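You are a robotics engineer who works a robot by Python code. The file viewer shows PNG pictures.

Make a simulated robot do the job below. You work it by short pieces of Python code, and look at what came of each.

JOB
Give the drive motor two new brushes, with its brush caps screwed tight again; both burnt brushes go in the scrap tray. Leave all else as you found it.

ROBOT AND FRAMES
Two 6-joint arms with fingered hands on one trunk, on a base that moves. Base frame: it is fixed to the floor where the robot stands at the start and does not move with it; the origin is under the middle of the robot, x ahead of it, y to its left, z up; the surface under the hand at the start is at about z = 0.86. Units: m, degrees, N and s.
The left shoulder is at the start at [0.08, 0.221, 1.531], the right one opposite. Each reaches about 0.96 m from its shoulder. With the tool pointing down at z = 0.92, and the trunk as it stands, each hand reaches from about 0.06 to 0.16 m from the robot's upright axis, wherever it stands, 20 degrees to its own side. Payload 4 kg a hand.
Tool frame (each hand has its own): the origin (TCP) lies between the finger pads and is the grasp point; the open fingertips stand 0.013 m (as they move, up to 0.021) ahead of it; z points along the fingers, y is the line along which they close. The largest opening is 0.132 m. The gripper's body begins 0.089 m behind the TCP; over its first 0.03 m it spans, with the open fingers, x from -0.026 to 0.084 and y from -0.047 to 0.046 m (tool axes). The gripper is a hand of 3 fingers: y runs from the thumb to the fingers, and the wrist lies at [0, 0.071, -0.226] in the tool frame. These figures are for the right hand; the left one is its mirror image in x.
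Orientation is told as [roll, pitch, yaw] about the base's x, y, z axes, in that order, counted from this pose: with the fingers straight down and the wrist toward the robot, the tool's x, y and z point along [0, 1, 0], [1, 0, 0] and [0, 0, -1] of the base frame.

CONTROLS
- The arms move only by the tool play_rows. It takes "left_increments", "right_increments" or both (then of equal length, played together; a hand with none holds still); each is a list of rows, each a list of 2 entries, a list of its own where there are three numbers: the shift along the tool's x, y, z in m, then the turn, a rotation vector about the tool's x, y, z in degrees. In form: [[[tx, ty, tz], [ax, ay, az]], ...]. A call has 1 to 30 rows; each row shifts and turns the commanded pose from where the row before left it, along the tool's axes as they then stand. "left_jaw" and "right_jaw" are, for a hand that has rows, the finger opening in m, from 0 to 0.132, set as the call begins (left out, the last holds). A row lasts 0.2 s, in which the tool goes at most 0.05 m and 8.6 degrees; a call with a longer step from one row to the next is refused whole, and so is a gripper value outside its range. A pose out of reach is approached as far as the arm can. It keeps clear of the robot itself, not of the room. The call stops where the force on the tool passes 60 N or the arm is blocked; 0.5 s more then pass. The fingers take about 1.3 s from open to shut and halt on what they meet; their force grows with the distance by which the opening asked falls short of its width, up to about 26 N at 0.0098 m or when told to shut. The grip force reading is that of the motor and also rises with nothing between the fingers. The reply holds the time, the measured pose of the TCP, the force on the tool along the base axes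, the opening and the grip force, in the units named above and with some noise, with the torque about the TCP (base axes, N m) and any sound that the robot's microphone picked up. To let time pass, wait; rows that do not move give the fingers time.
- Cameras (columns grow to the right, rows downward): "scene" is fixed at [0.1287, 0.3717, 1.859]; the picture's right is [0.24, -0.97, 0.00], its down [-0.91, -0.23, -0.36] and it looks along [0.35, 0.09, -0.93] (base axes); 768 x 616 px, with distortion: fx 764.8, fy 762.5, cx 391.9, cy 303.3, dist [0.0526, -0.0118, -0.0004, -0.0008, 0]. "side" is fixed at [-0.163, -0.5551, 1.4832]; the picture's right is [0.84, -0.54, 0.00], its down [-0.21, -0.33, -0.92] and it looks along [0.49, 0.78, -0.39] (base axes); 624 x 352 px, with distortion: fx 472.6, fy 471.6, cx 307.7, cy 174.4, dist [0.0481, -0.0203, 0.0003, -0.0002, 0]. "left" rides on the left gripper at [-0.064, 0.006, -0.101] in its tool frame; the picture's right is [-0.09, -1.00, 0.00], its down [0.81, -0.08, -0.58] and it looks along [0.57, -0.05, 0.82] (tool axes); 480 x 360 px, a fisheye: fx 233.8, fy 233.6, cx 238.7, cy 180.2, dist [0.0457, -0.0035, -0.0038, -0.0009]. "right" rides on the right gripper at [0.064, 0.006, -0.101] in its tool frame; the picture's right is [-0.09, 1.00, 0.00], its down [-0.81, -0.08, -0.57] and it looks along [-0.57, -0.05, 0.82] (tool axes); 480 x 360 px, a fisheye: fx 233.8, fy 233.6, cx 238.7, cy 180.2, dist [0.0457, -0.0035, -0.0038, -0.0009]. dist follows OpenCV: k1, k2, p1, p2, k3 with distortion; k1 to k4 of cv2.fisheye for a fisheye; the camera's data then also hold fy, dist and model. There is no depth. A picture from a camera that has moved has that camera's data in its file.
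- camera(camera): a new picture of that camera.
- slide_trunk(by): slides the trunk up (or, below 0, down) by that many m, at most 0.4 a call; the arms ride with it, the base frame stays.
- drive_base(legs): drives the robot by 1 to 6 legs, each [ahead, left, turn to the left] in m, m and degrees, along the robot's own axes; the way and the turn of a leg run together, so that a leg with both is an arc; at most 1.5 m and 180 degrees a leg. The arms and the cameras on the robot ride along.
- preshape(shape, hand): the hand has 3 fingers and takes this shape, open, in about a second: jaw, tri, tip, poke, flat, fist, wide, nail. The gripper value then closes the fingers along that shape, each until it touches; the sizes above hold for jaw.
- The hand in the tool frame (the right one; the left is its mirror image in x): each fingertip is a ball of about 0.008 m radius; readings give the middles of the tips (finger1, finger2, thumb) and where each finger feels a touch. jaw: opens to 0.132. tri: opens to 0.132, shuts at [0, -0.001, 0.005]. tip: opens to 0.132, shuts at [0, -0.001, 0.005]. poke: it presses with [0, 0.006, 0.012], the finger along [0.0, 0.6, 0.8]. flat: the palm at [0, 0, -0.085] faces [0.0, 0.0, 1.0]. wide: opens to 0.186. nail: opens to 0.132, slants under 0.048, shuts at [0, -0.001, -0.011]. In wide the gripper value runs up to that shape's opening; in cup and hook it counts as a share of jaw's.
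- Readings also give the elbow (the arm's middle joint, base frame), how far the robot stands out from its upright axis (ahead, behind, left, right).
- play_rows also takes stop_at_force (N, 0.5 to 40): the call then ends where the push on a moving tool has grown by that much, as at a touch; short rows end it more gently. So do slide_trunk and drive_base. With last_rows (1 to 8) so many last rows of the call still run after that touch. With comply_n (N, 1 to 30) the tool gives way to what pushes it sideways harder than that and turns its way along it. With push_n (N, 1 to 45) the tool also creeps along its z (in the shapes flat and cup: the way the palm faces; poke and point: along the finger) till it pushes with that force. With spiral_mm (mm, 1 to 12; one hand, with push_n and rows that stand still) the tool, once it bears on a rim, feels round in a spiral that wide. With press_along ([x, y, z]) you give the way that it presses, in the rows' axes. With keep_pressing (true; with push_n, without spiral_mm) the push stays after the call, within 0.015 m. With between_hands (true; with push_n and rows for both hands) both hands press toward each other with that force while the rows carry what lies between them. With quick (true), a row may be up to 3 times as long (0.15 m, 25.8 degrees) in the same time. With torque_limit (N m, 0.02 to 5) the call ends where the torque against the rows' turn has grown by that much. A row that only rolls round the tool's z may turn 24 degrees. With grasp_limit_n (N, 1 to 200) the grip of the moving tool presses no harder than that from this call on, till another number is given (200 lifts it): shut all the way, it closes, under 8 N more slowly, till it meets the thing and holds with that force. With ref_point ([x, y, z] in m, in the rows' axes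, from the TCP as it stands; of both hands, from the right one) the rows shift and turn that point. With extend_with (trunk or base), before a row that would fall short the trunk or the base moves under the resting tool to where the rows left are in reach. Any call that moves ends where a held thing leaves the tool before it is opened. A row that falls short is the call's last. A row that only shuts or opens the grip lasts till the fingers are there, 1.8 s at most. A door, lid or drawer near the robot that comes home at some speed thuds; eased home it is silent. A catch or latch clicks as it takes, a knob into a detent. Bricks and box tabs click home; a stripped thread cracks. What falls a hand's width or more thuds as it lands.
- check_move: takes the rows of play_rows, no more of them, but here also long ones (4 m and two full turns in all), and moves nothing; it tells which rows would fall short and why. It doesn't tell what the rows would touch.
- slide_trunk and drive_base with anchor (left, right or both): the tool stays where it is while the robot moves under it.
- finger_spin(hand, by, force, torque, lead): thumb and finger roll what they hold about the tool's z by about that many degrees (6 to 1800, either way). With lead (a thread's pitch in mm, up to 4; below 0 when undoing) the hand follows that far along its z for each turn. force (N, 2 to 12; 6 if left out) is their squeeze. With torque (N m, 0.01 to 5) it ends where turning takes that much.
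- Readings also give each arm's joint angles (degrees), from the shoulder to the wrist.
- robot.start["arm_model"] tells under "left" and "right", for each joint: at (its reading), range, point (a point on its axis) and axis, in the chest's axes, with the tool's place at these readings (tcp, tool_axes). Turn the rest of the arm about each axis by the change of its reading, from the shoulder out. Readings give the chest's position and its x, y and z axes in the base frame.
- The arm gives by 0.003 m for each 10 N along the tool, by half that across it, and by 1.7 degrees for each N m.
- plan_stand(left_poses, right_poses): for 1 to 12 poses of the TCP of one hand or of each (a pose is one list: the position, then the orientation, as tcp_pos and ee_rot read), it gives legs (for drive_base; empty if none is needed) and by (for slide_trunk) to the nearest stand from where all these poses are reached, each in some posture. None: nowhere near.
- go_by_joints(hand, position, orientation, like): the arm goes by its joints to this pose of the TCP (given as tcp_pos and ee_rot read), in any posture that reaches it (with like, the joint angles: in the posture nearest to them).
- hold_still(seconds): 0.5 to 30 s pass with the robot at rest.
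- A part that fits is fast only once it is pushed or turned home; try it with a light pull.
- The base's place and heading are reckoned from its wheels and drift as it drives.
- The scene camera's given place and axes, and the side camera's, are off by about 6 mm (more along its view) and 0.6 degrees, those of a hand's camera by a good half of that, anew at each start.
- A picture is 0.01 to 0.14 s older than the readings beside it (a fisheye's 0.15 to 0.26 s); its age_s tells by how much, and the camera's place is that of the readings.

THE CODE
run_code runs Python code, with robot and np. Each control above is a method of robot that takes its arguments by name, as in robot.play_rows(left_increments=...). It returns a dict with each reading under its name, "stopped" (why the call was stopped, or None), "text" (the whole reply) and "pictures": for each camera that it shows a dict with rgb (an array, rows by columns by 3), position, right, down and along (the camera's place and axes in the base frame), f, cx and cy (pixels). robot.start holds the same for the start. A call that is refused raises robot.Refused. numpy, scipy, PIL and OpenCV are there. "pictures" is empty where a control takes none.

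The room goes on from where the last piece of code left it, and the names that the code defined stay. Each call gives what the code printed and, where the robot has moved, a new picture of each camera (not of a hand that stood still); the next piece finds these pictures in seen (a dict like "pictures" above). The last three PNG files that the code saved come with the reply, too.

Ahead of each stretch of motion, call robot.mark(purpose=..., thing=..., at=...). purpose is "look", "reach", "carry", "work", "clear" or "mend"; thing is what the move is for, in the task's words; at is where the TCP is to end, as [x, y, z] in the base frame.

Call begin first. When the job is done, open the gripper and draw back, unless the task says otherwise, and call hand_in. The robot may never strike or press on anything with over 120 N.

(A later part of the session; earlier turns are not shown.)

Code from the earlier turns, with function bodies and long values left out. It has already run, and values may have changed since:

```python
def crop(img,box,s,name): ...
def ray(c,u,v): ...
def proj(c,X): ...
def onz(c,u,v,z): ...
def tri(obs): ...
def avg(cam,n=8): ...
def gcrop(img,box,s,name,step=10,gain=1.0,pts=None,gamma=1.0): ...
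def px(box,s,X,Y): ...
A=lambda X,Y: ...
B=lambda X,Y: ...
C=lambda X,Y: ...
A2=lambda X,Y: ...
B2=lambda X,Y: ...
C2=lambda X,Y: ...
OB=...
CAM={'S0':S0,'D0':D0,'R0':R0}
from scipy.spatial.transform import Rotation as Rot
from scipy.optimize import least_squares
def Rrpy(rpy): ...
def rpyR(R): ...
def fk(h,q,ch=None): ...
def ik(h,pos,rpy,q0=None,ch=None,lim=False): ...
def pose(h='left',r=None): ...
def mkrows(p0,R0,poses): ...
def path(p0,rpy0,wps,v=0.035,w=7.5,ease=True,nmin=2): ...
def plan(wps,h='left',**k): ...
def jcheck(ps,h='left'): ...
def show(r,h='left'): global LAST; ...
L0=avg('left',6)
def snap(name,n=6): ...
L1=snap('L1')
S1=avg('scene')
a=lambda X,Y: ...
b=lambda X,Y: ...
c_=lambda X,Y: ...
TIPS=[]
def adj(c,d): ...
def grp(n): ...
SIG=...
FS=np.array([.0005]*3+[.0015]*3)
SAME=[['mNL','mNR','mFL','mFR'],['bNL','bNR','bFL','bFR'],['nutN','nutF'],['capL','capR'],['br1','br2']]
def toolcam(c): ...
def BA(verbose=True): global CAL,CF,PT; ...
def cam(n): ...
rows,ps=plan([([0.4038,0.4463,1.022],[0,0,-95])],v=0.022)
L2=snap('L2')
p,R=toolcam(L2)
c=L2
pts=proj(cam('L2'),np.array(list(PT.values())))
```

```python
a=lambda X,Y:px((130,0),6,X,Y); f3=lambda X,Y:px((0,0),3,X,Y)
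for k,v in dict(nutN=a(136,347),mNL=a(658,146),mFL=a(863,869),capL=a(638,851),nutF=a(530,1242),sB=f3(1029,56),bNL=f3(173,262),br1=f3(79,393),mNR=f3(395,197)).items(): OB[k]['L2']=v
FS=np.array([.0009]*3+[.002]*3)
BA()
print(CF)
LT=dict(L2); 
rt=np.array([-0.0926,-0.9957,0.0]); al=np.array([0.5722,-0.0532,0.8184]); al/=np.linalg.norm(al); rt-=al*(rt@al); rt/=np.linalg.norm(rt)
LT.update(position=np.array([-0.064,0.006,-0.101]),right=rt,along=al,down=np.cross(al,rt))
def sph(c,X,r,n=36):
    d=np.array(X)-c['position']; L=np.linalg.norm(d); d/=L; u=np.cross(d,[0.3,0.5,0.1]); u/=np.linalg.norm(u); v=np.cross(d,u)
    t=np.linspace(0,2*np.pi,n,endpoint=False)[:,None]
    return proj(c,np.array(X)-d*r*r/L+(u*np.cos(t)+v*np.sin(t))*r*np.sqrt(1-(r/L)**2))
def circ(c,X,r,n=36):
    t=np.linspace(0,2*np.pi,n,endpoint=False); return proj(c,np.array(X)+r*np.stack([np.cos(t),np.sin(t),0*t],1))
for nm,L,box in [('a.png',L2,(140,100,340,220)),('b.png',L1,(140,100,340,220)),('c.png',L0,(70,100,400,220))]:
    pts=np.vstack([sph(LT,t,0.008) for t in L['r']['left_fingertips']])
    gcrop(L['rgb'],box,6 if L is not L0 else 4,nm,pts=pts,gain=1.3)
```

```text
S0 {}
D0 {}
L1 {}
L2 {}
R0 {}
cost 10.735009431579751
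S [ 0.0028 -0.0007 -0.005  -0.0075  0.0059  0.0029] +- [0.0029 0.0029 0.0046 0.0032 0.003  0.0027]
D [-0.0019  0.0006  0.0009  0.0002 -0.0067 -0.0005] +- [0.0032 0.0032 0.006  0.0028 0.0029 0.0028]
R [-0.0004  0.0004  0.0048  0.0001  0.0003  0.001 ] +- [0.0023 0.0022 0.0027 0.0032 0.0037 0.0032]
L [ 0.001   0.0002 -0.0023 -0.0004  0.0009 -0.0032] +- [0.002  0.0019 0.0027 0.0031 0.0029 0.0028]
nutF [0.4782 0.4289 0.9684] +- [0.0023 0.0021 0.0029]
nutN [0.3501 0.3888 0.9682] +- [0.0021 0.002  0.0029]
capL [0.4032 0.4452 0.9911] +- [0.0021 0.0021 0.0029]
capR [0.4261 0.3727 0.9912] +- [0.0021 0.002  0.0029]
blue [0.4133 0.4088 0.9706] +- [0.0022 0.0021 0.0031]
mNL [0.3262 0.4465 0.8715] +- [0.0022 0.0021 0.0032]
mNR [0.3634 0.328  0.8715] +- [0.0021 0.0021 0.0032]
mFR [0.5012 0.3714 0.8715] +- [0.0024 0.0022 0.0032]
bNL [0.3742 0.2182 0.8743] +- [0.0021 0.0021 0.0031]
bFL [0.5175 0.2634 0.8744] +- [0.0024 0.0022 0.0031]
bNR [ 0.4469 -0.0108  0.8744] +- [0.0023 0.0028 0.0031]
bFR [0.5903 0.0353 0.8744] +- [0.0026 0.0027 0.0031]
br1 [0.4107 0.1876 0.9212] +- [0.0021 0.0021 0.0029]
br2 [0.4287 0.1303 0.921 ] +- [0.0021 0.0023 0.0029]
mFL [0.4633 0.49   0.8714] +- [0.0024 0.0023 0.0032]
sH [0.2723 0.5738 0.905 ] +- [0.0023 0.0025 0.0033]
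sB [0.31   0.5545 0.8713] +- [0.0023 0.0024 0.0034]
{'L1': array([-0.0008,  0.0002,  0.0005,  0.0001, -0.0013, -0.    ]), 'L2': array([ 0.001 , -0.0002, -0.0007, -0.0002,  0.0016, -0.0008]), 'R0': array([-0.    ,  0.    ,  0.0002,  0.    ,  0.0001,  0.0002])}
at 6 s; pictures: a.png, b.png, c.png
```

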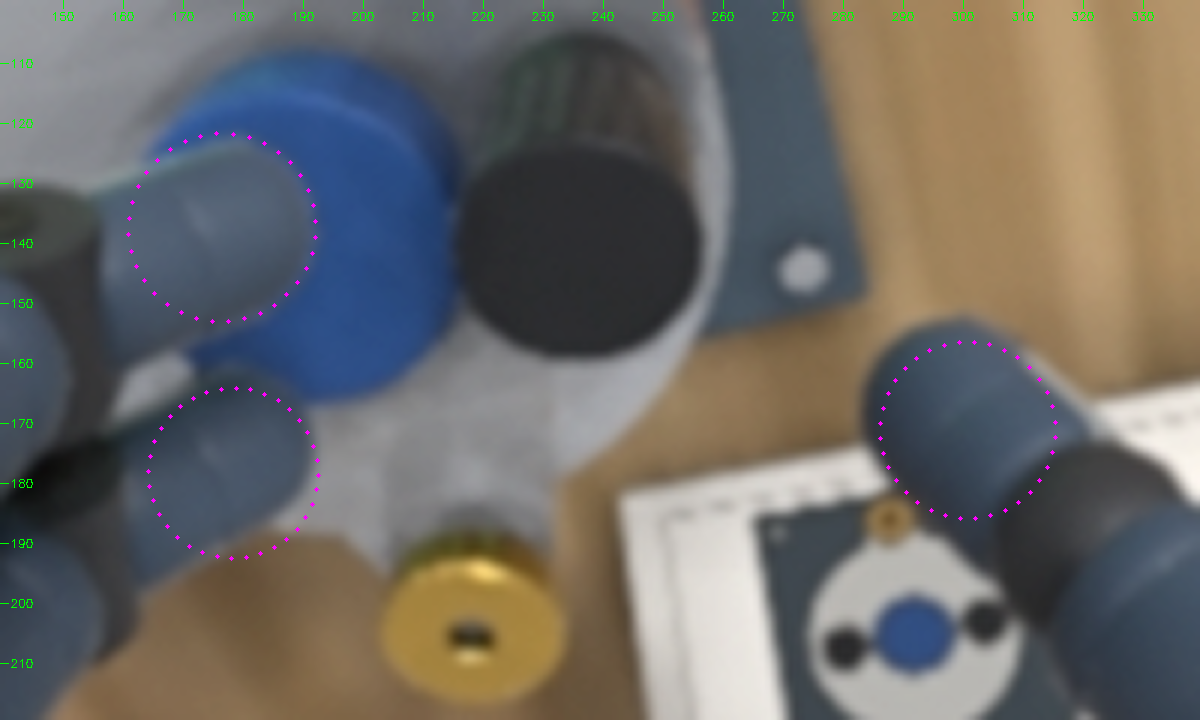

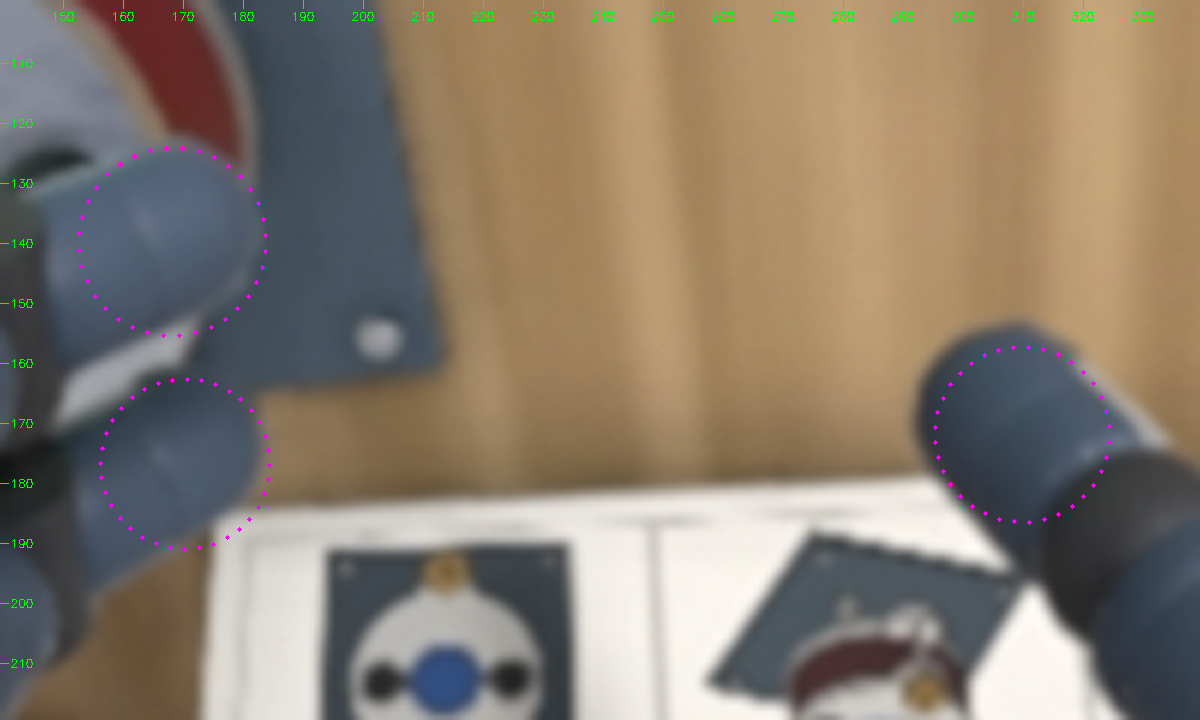

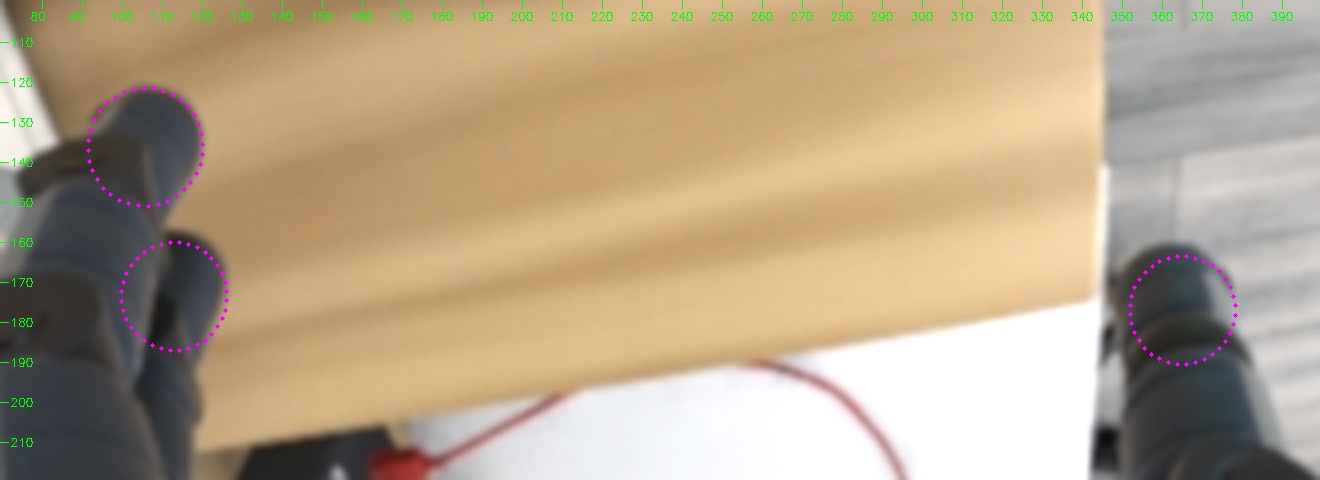

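```python
TIPS=[]
for pt,off in [((0,0.033,0.005),(-0.7,-1.7)),((0,-0.034,0.004),(-1.0,-1.9)),((0,0.074,0.005),(0.1,-1.7)),((0,-0.075,0.004),(-1.6,-1.4))]:
    TIPS.append((np.array(pt),proj(LT,pt)[0]+off,0.7))
BA()
def tool_from_cam(c):
    """tool pose in the map from a solved camera"""
    lt=adj(LT,CAL['L']); Rc=np.array([c['right'],c['down'],c['along']]).T; Rl=np.array([lt['right'],lt['down'],lt['along']]).T
    R=Rc@Rl.T; return c['position']-R@lt['position'],R
for n in ['L1','L2']:
    p,R=tool_from_cam(cam(n)); print(n,p,rpyR(R),'read',CAM[n]['r']['left_tcp_pos'],CAM[n]['r']['left_ee_rot'],'fk',fk('left',CAM[n]['r']['left_joint angles'],np.array(CAM[n]['r']['chest position']))[0])
print('capL in tool',R.T@(PT['capL']-p))
c=cam('L2')
pts=np.vstack([circ(c,PT['capL'],0.0128),circ(c,PT['capL']-[0,0,0.033],0.0128),circ(c,PT['blue'],0.0215)])
gcrop(L2['rgb'],(160,90,280,180),10,'a.png',gain=1.8,pts=pts)
```

```text
S0 {}
D0 {}
L1 {}
L2 {}
R0 {}
cost 11.328879212814485
S [ 0.0032 -0.0011 -0.0037 -0.0071  0.0063  0.0038] +- [0.0028 0.0028 0.0038 0.003  0.0029 0.0023]
D [-0.0019  0.0009  0.0017 -0.0001 -0.0056 -0.0001] +- [0.0032 0.0031 0.0058 0.0025 0.0026 0.0027]
R [0.0004 0.0003 0.0055 0.0001 0.0005 0.0016] +- [0.0018 0.0016 0.0018 0.0031 0.0037 0.0031]
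L [ 0.0005  0.0009 -0.0008 -0.0006  0.0004 -0.0022] +- [0.0005 0.0004 0.0005 0.003  0.0027 0.0022]
nutF [0.4795 0.4284 0.9677] +- [0.0012 0.0009 0.0013]
nutN [0.3513 0.3884 0.9675] +- [0.0008 0.0009 0.0013]
capL [0.4046 0.4448 0.9904] +- [0.001  0.0009 0.0015]
capR [0.4273 0.3723 0.9905] +- [0.0011 0.0011 0.0015]
blue [0.4145 0.4084 0.9698] +- [0.0011 0.001  0.0017]
mNL [0.3276 0.4462 0.8708] +- [0.0009 0.0009 0.0017]
mNR [0.3646 0.3276 0.8708] +- [0.001  0.0012 0.0017]
mFR [0.5025 0.3709 0.8707] +- [0.0014 0.0012 0.0017]
bNL [0.3753 0.2179 0.8736] +- [0.0011 0.0015 0.0017]
bFL [0.5186 0.2629 0.8737] +- [0.0014 0.0014 0.0018]
bNR [ 0.4478 -0.0111  0.8737] +- [0.0015 0.0025 0.0017]
bFR [0.5913 0.0349 0.8736] +- [0.0018 0.0023 0.0018]
br1 [0.4117 0.1873 0.9205] +- [0.0011 0.0016 0.0015]
br2 [0.4297 0.13   0.9203] +- [0.0012 0.0018 0.0015]
mFL [0.4648 0.4895 0.8707] +- [0.0013 0.001  0.0017]
sH [0.2738 0.5735 0.9043] +- [0.001  0.0012 0.0019]
sB [0.3115 0.5541 0.8706] +- [0.001  0.0011 0.002 ]
L1 [0.3691 0.5206 1.0408] [  0.2097   0.1597 -84.9887] read [0.3676, 0.5219, 1.0402] [0.2, 0.2, -84.8] fk [0.3647 0.5181 1.0421]
L2 [0.4036 0.4461 1.024 ] [ -0.2464   0.0216 -94.9579] read [0.4036, 0.4459, 1.0227] [-0.1, 0.0, -95.2] fk [0.4007 0.4421 1.0246]
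capL in tool [0.0012 0.0012 0.0336]
at 6 s; pictures: a.png
```

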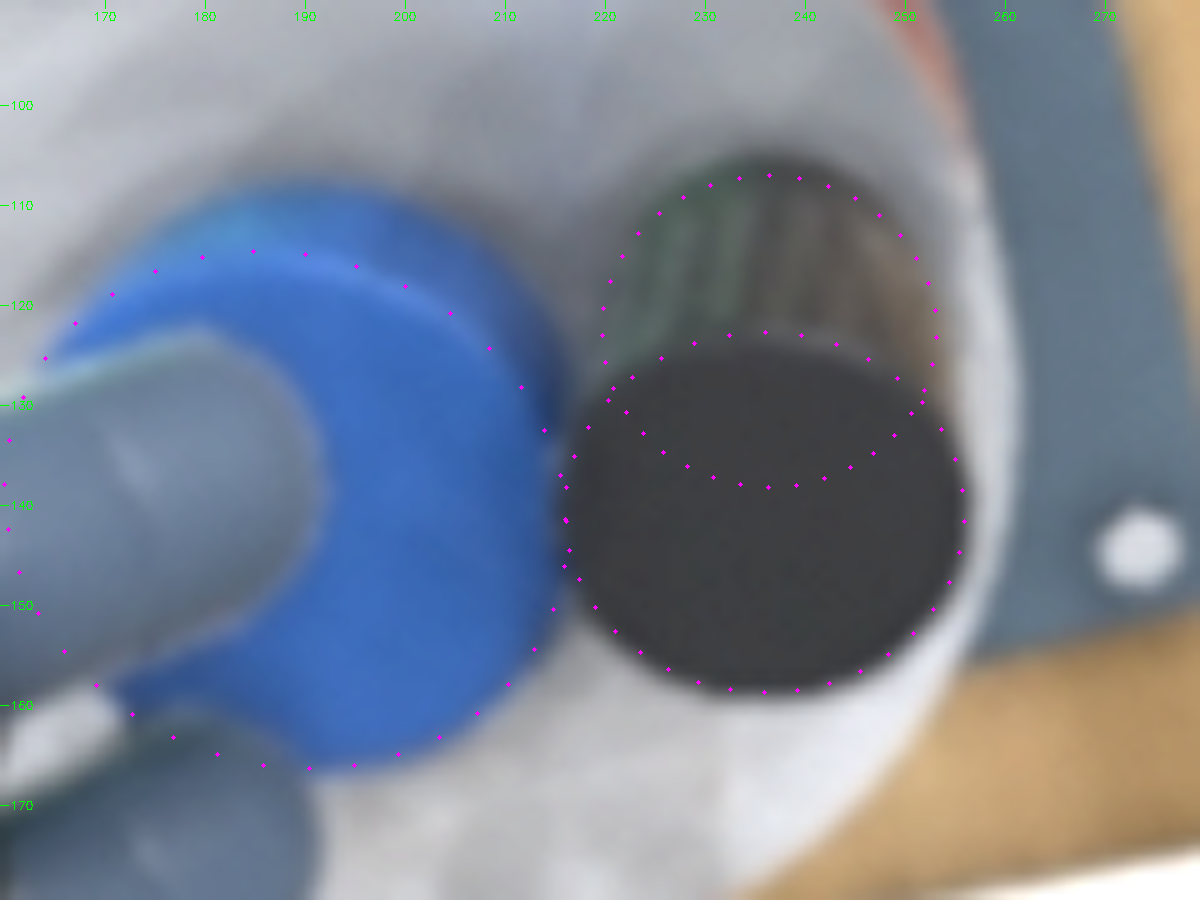

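```python
def tmove(d,rot=(0,0,0),n=None,v=0.012):
    d=np.array(d,float); rot=np.array(rot,float)
    n=n or max(2,int(np.ceil(max(np.linalg.norm(d)/v,np.linalg.norm(rot)/7))))
    w=np.ones(n)
    if n>=4: w[0]=.6; w[-1]=.45
    t=np.cumsum(w)/w.sum()
    return mkrows(np.zeros(3),np.eye(3),[(d*x,Rot.from_rotvec(np.radians(rot*x)).as_matrix()) for x in t])
Z=[[0,0,0],[0,0,0]]
r=show(robot.play_rows(left_increments=tmove([0.0012,0.0002,0.0368],n=5),left_jaw=0.038))
L3=snap('L3')
pts=proj(cam('L3'),np.array(list(PT.values())))
gcrop(L3['rgb'],(100,0,360,240),5,'a.png',gain=1.4,pts=pts)
D=avg('side'); gcrop(D['rgb'],(260,140,340,220),12,'b.png',gain=1.5)
```

```text
t 7.9 stopped: None
left_tcp_pos: [0.4059, 0.445, 0.9861]
left_ee_rot: [-0.1, -0.1, -95.2]
left_force: [-0.9, -0.2, 0.6]
left_moment: [0.01, -0.02, 0.02]
left_opening: 0.0387
left_grasp_force: 0.1
left_shape: tip
left_fingertips: [[-0.0121, 0.0268, 0.0047], [0.0124, 0.0272, 0.0049], [0.0001, -0.0282, 0.0039]]
left_joint angles: [25.6, -3.8, 0.0, 110.1, -33.8, -84.3, -124.0]
left_elbow: [0.0924, 0.2287, 1.1545]
left joints allow a turn about the tool's z of: [40.0, -50.0]
trunk travel left (down, up): [-0.783, 0.057]
chest position: [0.0033, 0.0016, 1.5305]
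at 8 s; pictures: scene, left, side, a.png, b.png
```

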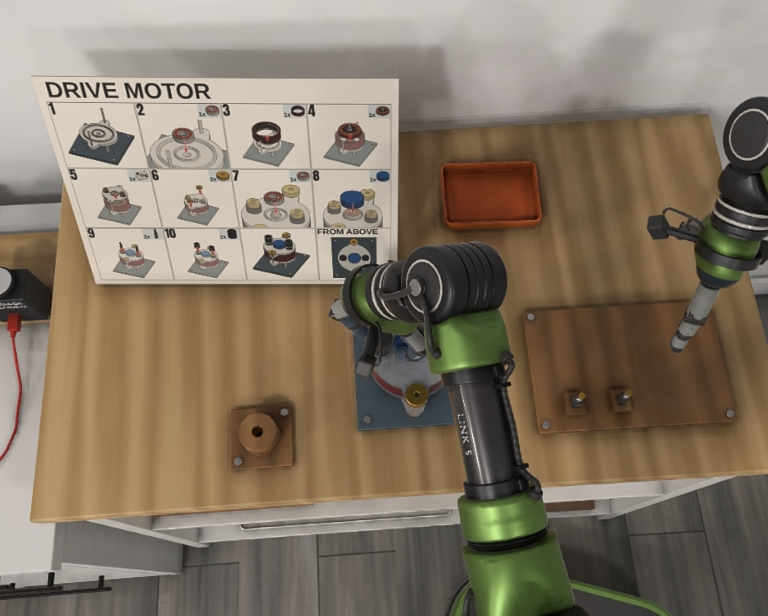

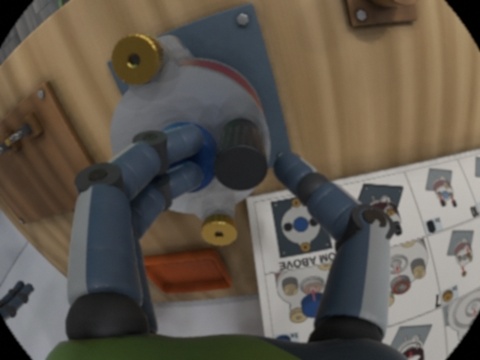

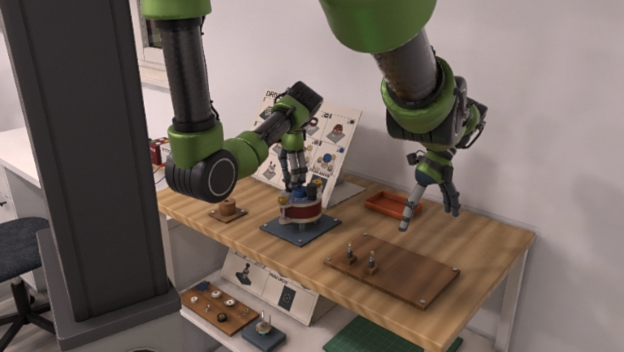

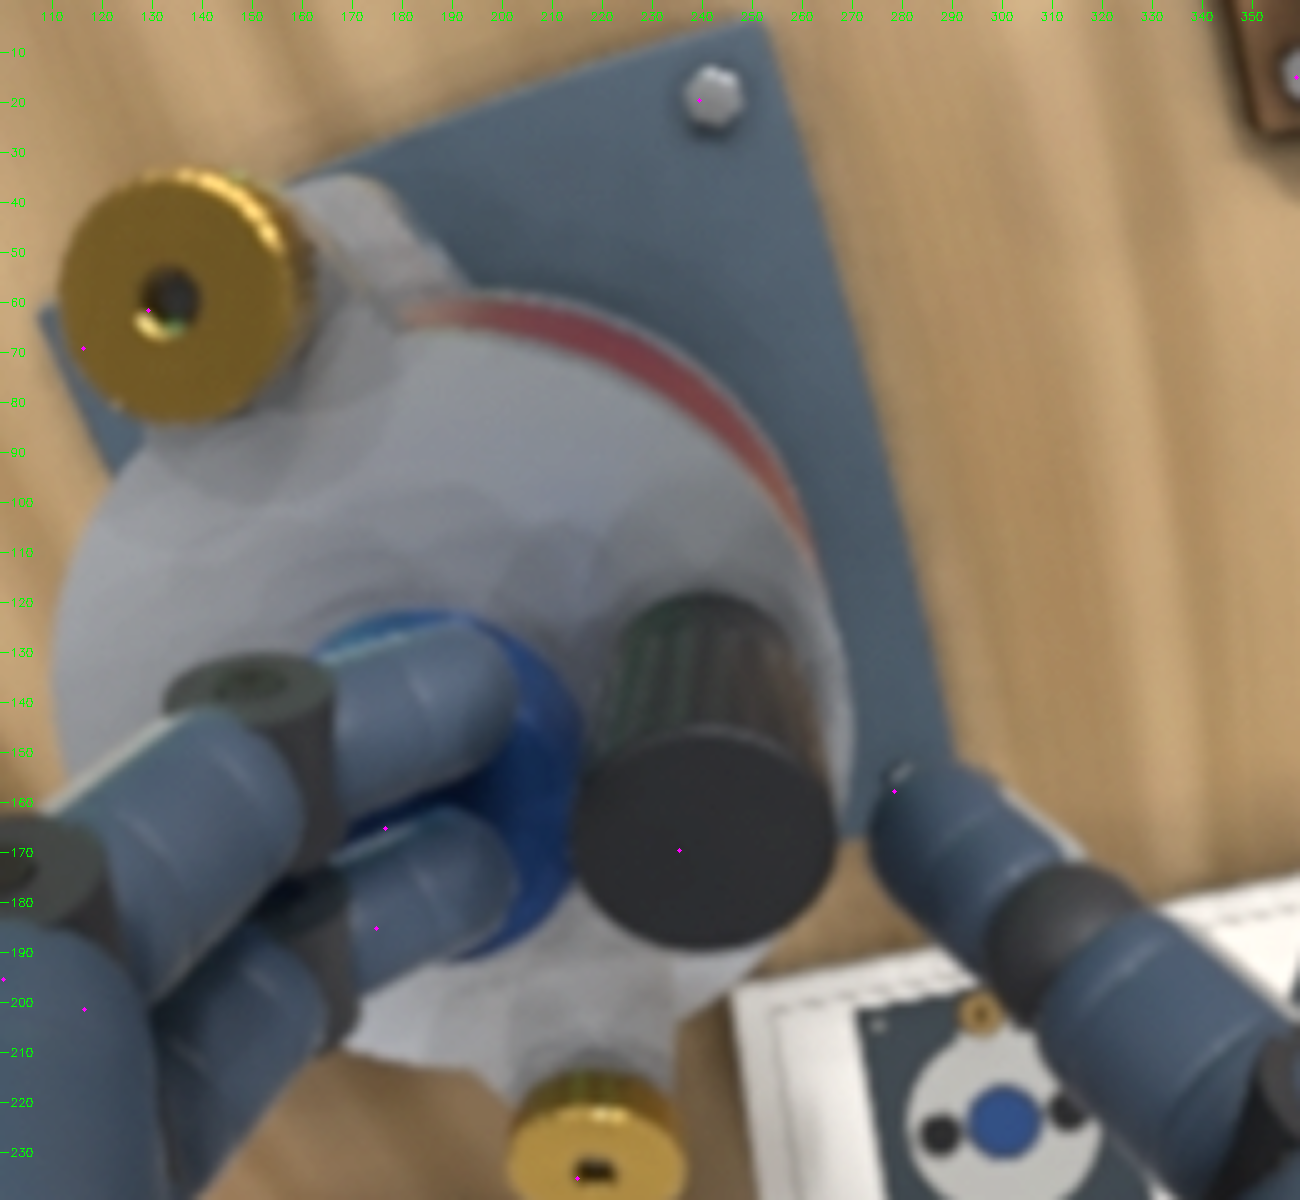

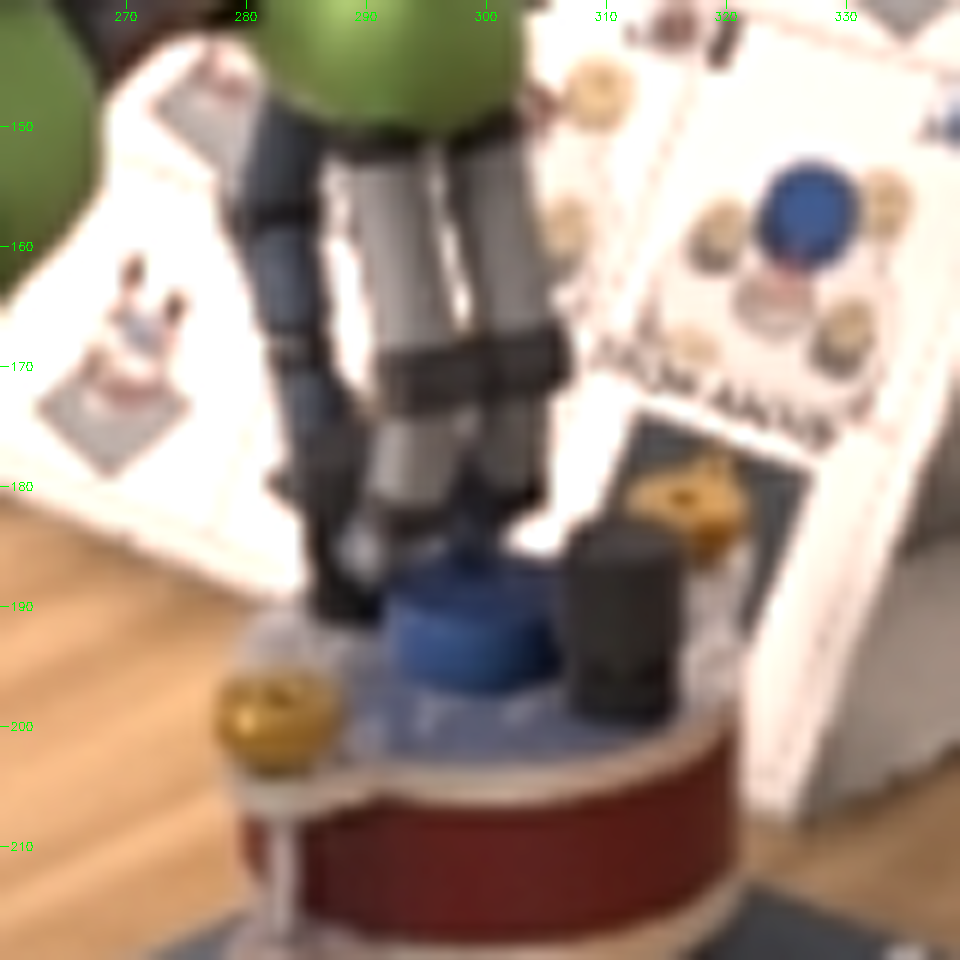

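```python
a=lambda X,Y:px((100,0),5,X,Y)
for k,v in dict(nutN=a(167,303),mNL=a(714,97),capL=a(704,838),nutF=a(595,1175),sB=(360.4,14.8),bNL=(40.3,94.3)).items(): OB[k]['L3']=v
del OB['sB']['L3'],OB['bNL']['L3']
def blob(img,u,v,rad,sign=1):
    g=img.astype(float)[:,:,2]
    for it in range(5):
        yy,xx=np.mgrid[:g.shape[0],:g.shape[1]]; m=np.hypot(xx-u,yy-v)<rad; ring=(np.hypot(xx-u,yy-v)<rad+1.2)&~m
        w=sign*(g-np.median(g[ring])); w=np.clip(w-0.3*w[m].max(),0,0.35*w[m].max())*m; u,v=(w*xx).sum()/w.sum(),(w*yy).sum()/w.sum()
    return (u,v)
OB['sB']['L3']=blob(L3['rgb'],360.4,14.8,8); OB['bNL']['L3']=blob(L3['rgb'],40.3,94.3,6); print(OB['sB']['L3'],OB['bNL']['L3'])
FS=np.array([.0012]*3+[.002]*3)
BA()
for n in ['L1','L2','L3']:
    p,R=tool_from_cam(cam(n)); print(n,p,rpyR(R),'read',CAM[n]['r']['left_tcp_pos'],CAM[n]['r']['left_ee_rot'],'camdata',tool_from_cam(adj(CAM[n],CAL['L']))[0])
    print('capL in tool',R.T@(PT['capL']-p))
```

```text
(np.float64(360.9103418218044), np.float64(14.75263059585331)) (np.float64(39.72329077097139), np.float64(93.49765637627281))
S0 {}
D0 {}
L1 {}
L2 {}
L3 {}
R0 {}
cost 13.98106001213385
S [ 0.0026 -0.0008 -0.0035 -0.0068  0.0058  0.0037] +- [0.0027 0.0028 0.0039 0.003  0.0028 0.0023]
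D [-0.0019  0.0009  0.0032  0.     -0.0061 -0.0002] +- [0.0032 0.0031 0.0059 0.0025 0.0026 0.0026]
R [ 0.0001 -0.0005  0.0049  0.0004  0.0004  0.0014] +- [0.0019 0.0017 0.0019 0.0031 0.0037 0.0031]
L [ 0.0004  0.0009 -0.0008 -0.0006  0.0009 -0.0019] +- [0.0004 0.0004 0.0005 0.0029 0.0027 0.0021]
nutF [0.4793 0.4296 0.9677] +- [0.0012 0.0009 0.0013]
nutN [0.3512 0.3893 0.9676] +- [0.0008 0.0009 0.0013]
capL [0.4043 0.4458 0.9898] +- [0.001  0.0009 0.0014]
capR [0.4272 0.3733 0.9899] +- [0.0011 0.0011 0.0014]
blue [0.4143 0.4094 0.9697] +- [0.0011 0.001  0.0017]
mNL [0.3274 0.4473 0.8707] +- [0.0009 0.0009 0.0017]
mNR [0.3644 0.3287 0.8707] +- [0.001  0.0011 0.0017]
mFR [0.5023 0.372  0.8707] +- [0.0014 0.0012 0.0017]
bNL [0.3751 0.2189 0.8735] +- [0.001  0.0015 0.0016]
bFL [0.5184 0.2641 0.8736] +- [0.0014 0.0014 0.0017]
bNR [ 0.4477 -0.0099  0.8736] +- [0.0014 0.0025 0.0017]
bFR [0.591  0.0361 0.8735] +- [0.0018 0.0023 0.0017]
br1 [0.4116 0.1884 0.9204] +- [0.0011 0.0016 0.0015]
br2 [0.4296 0.1311 0.9202] +- [0.0012 0.0018 0.0015]
mFL [0.4645 0.4905 0.8707] +- [0.0012 0.001  0.0017]
sH [0.2736 0.5745 0.9041] +- [0.001  0.0012 0.0019]
sB [0.3113 0.5551 0.8704] +- [0.0009 0.0012 0.0019]
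L1 [0.369  0.5214 1.0408] [  0.1894   0.2024 -84.9812] read [0.3676, 0.5219, 1.0402] [0.2, 0.2, -84.8] camdata [0.3685 0.5216 1.0411]
capL in tool [0.0284 0.0786 0.0509]
L2 [0.4033 0.4471 1.0239] [ -0.2189   0.0121 -94.932 ] read [0.4036, 0.4459, 1.0227] [-0.1, 0.0, -95.2] camdata [0.4042 0.4447 1.0235]
capL in tool [0.0012 0.0012 0.0341]
L3 [0.4059 0.4445 0.9876] [ -0.141   -0.0795 -95.0678] read [0.4059, 0.445, 0.9861] [-0.1, -0.1, -95.2] camdata [0.4054 0.446  0.9873]
capL in tool [-0.0016 -0.0011 -0.0021]
at 8 s; pictures: none, as the robot has not moved
```

```python
c=robot.camera(camera='left')['pictures']['left']; print(c['age_s'],L3['age_s'],c['position'],L3['position'])
r=show(robot.hold_still(seconds=0.5))
L4=snap('L4'); print(L4['position'],L4['age_s'])
for L in [L3,L4]:
    print([np.round(blob(L['rgb'],*p),2) for p in [(360.4,14.8,8),(242.3,19,9),(133.5,59,9,-1)]])
```

```text
0.235 0.235 [0.3414 0.4457 1.0885] [0.3414 0.4457 1.0885]
t 8.4 stopped: None
left_tcp_pos: [0.4061, 0.4446, 0.9863]
left_ee_rot: [-0.1, 0.0, -95.2]
left_force: [1.1, 0.3, 0.6]
left_mean force: [-0.18, -0.07, -0.13]
left_moment: [0.0, 0.02, 0.0]
left_opening: 0.0387
left_grasp_force: 0.0
left_shape: tip
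left_fingertips: [[-0.0121, 0.0268, 0.0047], [0.0124, 0.0272, 0.0049], [0.0001, -0.0282, 0.0039]]
left_joint angles: [25.5, -3.8, 0.0, 110.1, -33.8, -84.4, -124.0]
left_elbow: [0.0924, 0.2287, 1.1545]
trunk travel left (down, up): [-0.783, 0.057]
chest position: [0.0033, 0.0016, 1.5305]
[0.3416 0.4453 1.0887] 0.212
[array([360.91,  14.75]), array([243.2 ,  15.53]), array([130.11,  59.79])]
[array([361.22,  14.23]), array([243.34,  15.02]), array([130.91,  59.98])]
at 8 s; pictures: scene, side
```

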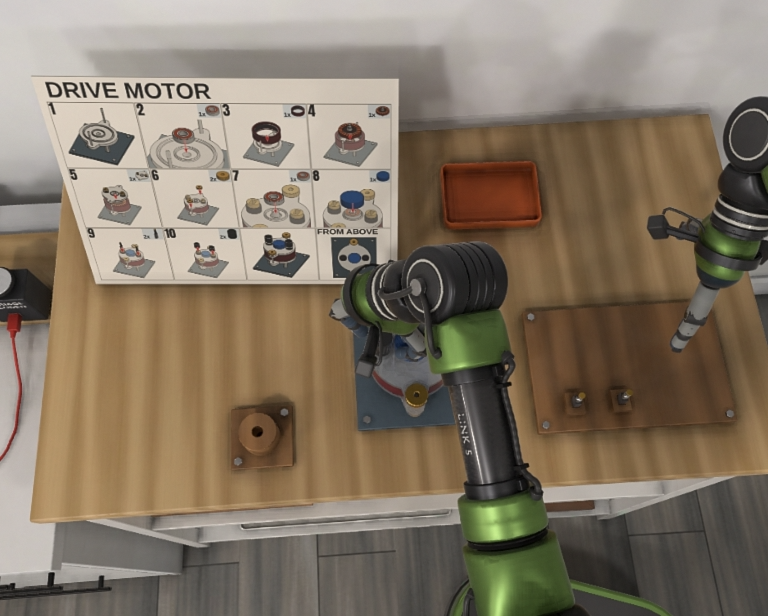

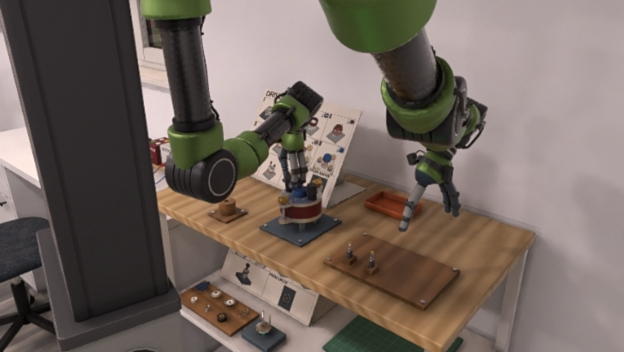

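```python
r=show(robot.play_rows(left_increments=tmove([-0.0019,-0.0021,0.001],n=2)+[Z,Z],left_jaw=0.03))
L5=snap('L5')
gcrop(L5['rgb'],(150,90,330,230),6,'a.png',gain=1.6,pts=circ(adj(LT,CAL['L']),[0,0,-0.003],0.013))
robot.mark(purpose='work',thing='left brush cap',at=[0.404,0.446,0.988])
r=show(robot.finger_spin(hand='left',by=-180,force=10,torque=0.6,lead=-1.5))
L6=snap('L6')
gcrop(L6['rgb'],(150,90,330,230),6,'b.png',gain=1.6,pts=circ(adj(LT,CAL['L']),[0,0,-0.003],0.013))
```

```text
t 9.5 stopped: None
left_tcp_pos: [0.4041, 0.4468, 0.9847]
left_ee_rot: [-0.1, -0.1, -95.2]
left_force: [-0.6, -0.8, 1.2]
left_mean force: [-0.13, 0.34, -0.24]
left_moment: [-0.01, 0.01, 0.03]
left_opening: 0.0284
left_grasp_force: 0.0
left_shape: tip
left_fingertips: [[-0.0108, 0.0231, 0.0053], [0.0115, 0.0215, 0.0051], [0.0001, -0.0244, 0.0044]]
left_joint angles: [26.0, -3.9, 0.0, 110.1, -33.6, -84.0, -124.3]
left_elbow: [0.0912, 0.2268, 1.1536]
left joints allow a turn about the tool's z of: [40.0, -50.0]
trunk travel left (down, up): [-0.783, 0.057]
chest position: [0.0033, 0.0015, 1.5305]
t 42.1 stopped: None
left_tcp_pos: [0.4021, 0.4474, 0.9863]
left_ee_rot: [-0.1, -0.2, -65.4]
left_force: [0.5, 0.4, -0.1]
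left_mean force: [0.36, -0.52, 0.23]
left_moment: [-0.04, -0.03, 0.02]
left_opening: 0.0288
left_grasp_force: 0.1
left_shape: tip
left_fingertips: [[-0.012, 0.0218, 0.0057], [0.0115, 0.0215, 0.0051], [-0.0005, -0.0234, 0.0039]]
left_joint angles: [24.9, 1.1, 0.0, 105.0, -40.9, -102.1, -100.5]
left_elbow: [0.1232, 0.2392, 1.1538]
trunk travel left (down, up): [-0.783, 0.057]
chest position: [0.0034, 0.0017, 1.5305]
fingers rolled: -180.0
strokes: 4
at 42 s; pictures: scene, left, side, a.png, b.png
```

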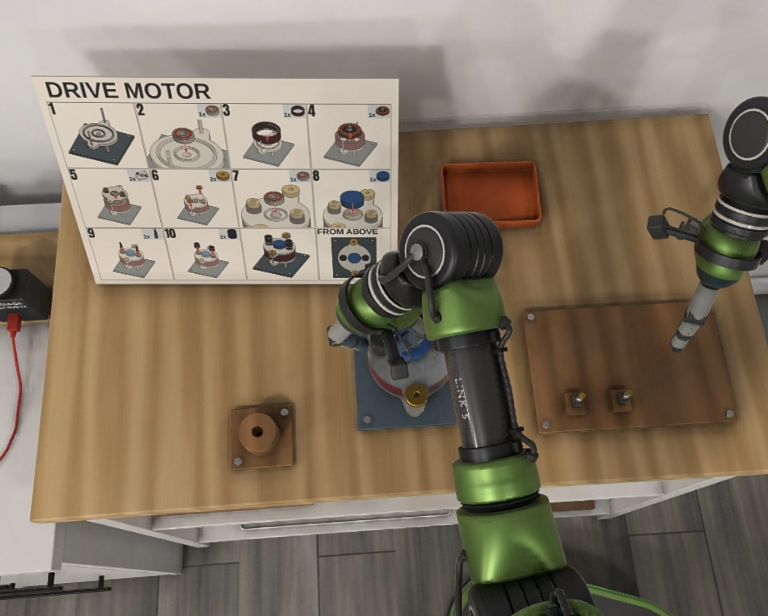

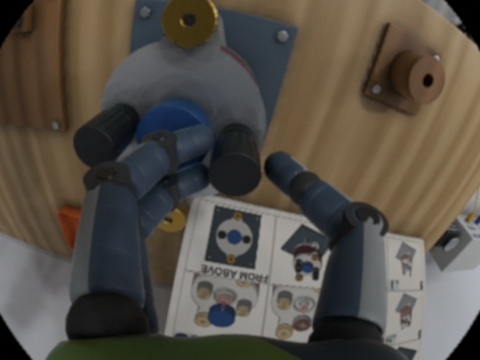

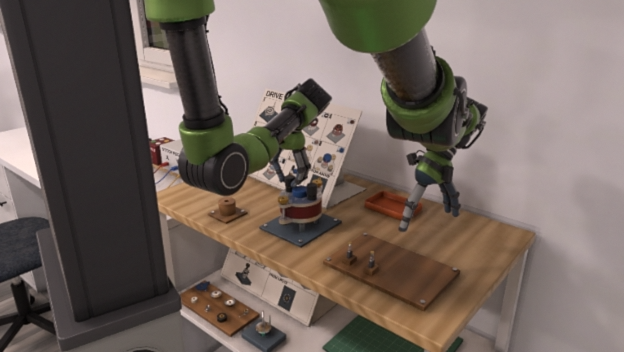

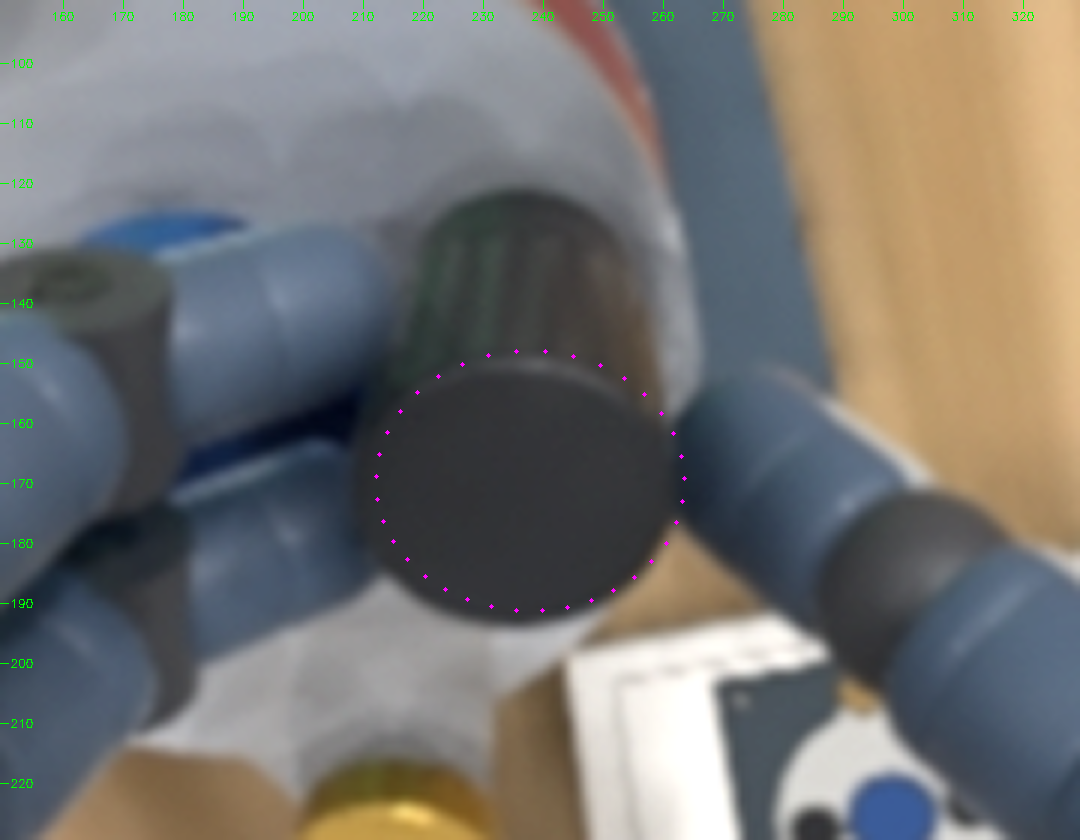

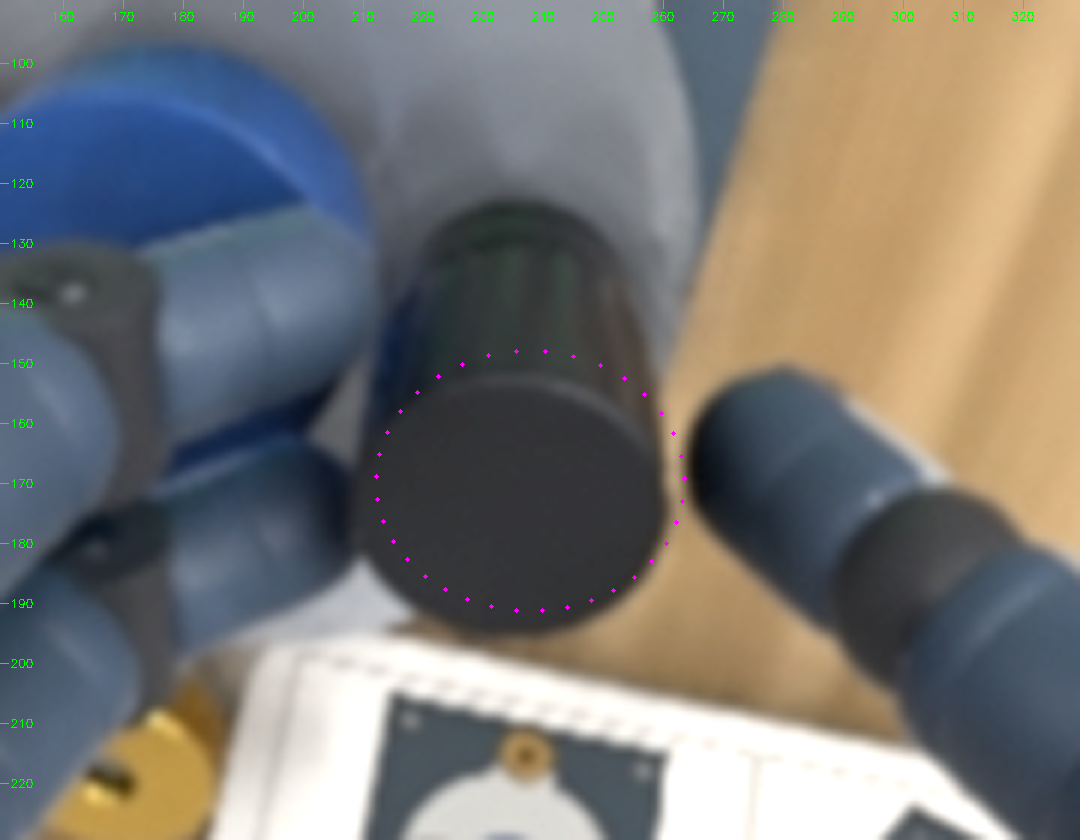

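```python
print(r['text'])
pts=proj(cam('L6'),np.array(list(PT.values())))
gcrop(L6['rgb'],(40,0,300,240),5,'a.png',gain=1.6,pts=pts)
gcrop(L6['rgb'],(260,0,460,140),6,'b.png',gain=1.6,pts=pts)
D=avg('side'); gcrop(D['rgb'],(270,160,330,210),16,'c.png',gain=2.0)
```

```text
clock: 42.1
left_tcp_pos: [0.4021, 0.4474, 0.9863]
left_ee_rot: [-0.1, -0.2, -65.4]
left_force: [0.5, 0.4, -0.1]
left_mean force: [0.36, -0.52, 0.23]
left_moment: [-0.04, -0.03, 0.02]
left_opening: 0.0288
left_grasp_force: 0.1
left_shape: tip
left_fingertips: [[-0.012, 0.0218, 0.0057], [0.0115, 0.0215, 0.0051], [-0.0005, -0.0234, 0.0039]]
left_joint angles: [24.9, 1.1, 0.0, 105.0, -40.9, -102.1, -100.5]
left_elbow: [0.1232, 0.2392, 1.1538]
right_tcp_pos: [0.5589, 0.0988, 0.986]
right_ee_rot: [-0.1, 0.1, -0.1]
right_force: [-0.2, 0.4, 0.5]
right_mean force: [-0.1, 0.01, -0.04]
right_moment: [-0.02, -0.04, 0.0]
right_opening: 0.1318
right_grasp_force: 0.0
right_shape: jaw
right_fingertips: [[0.0117, 0.0746, 0.005], [-0.0118, 0.0742, 0.005], [0.0001, -0.0754, 0.0038]]
right_joint angles: [-30.2, 47.2, 0.0, 33.8, 20.9, -115.5, 33.4]
right_elbow: [0.3399, -0.0693, 1.3023]
trunk travel left (down, up): [-0.783, 0.057]
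robot x, y, heading: [-0.003, -0.0006, -0.2]
stands out: [0.696, 0.29, 0.511, 0.317]
chest position: [0.0034, 0.0017, 1.5305]
chest axes: [[1.0, 0.0, -0.0026], [0.0, 1.0, -0.0013], [0.0026, 0.0013, 1.0]]
fingers rolled: -180.0
strokes: 4
at 42 s; pictures: a.png, b.png, c.png
```

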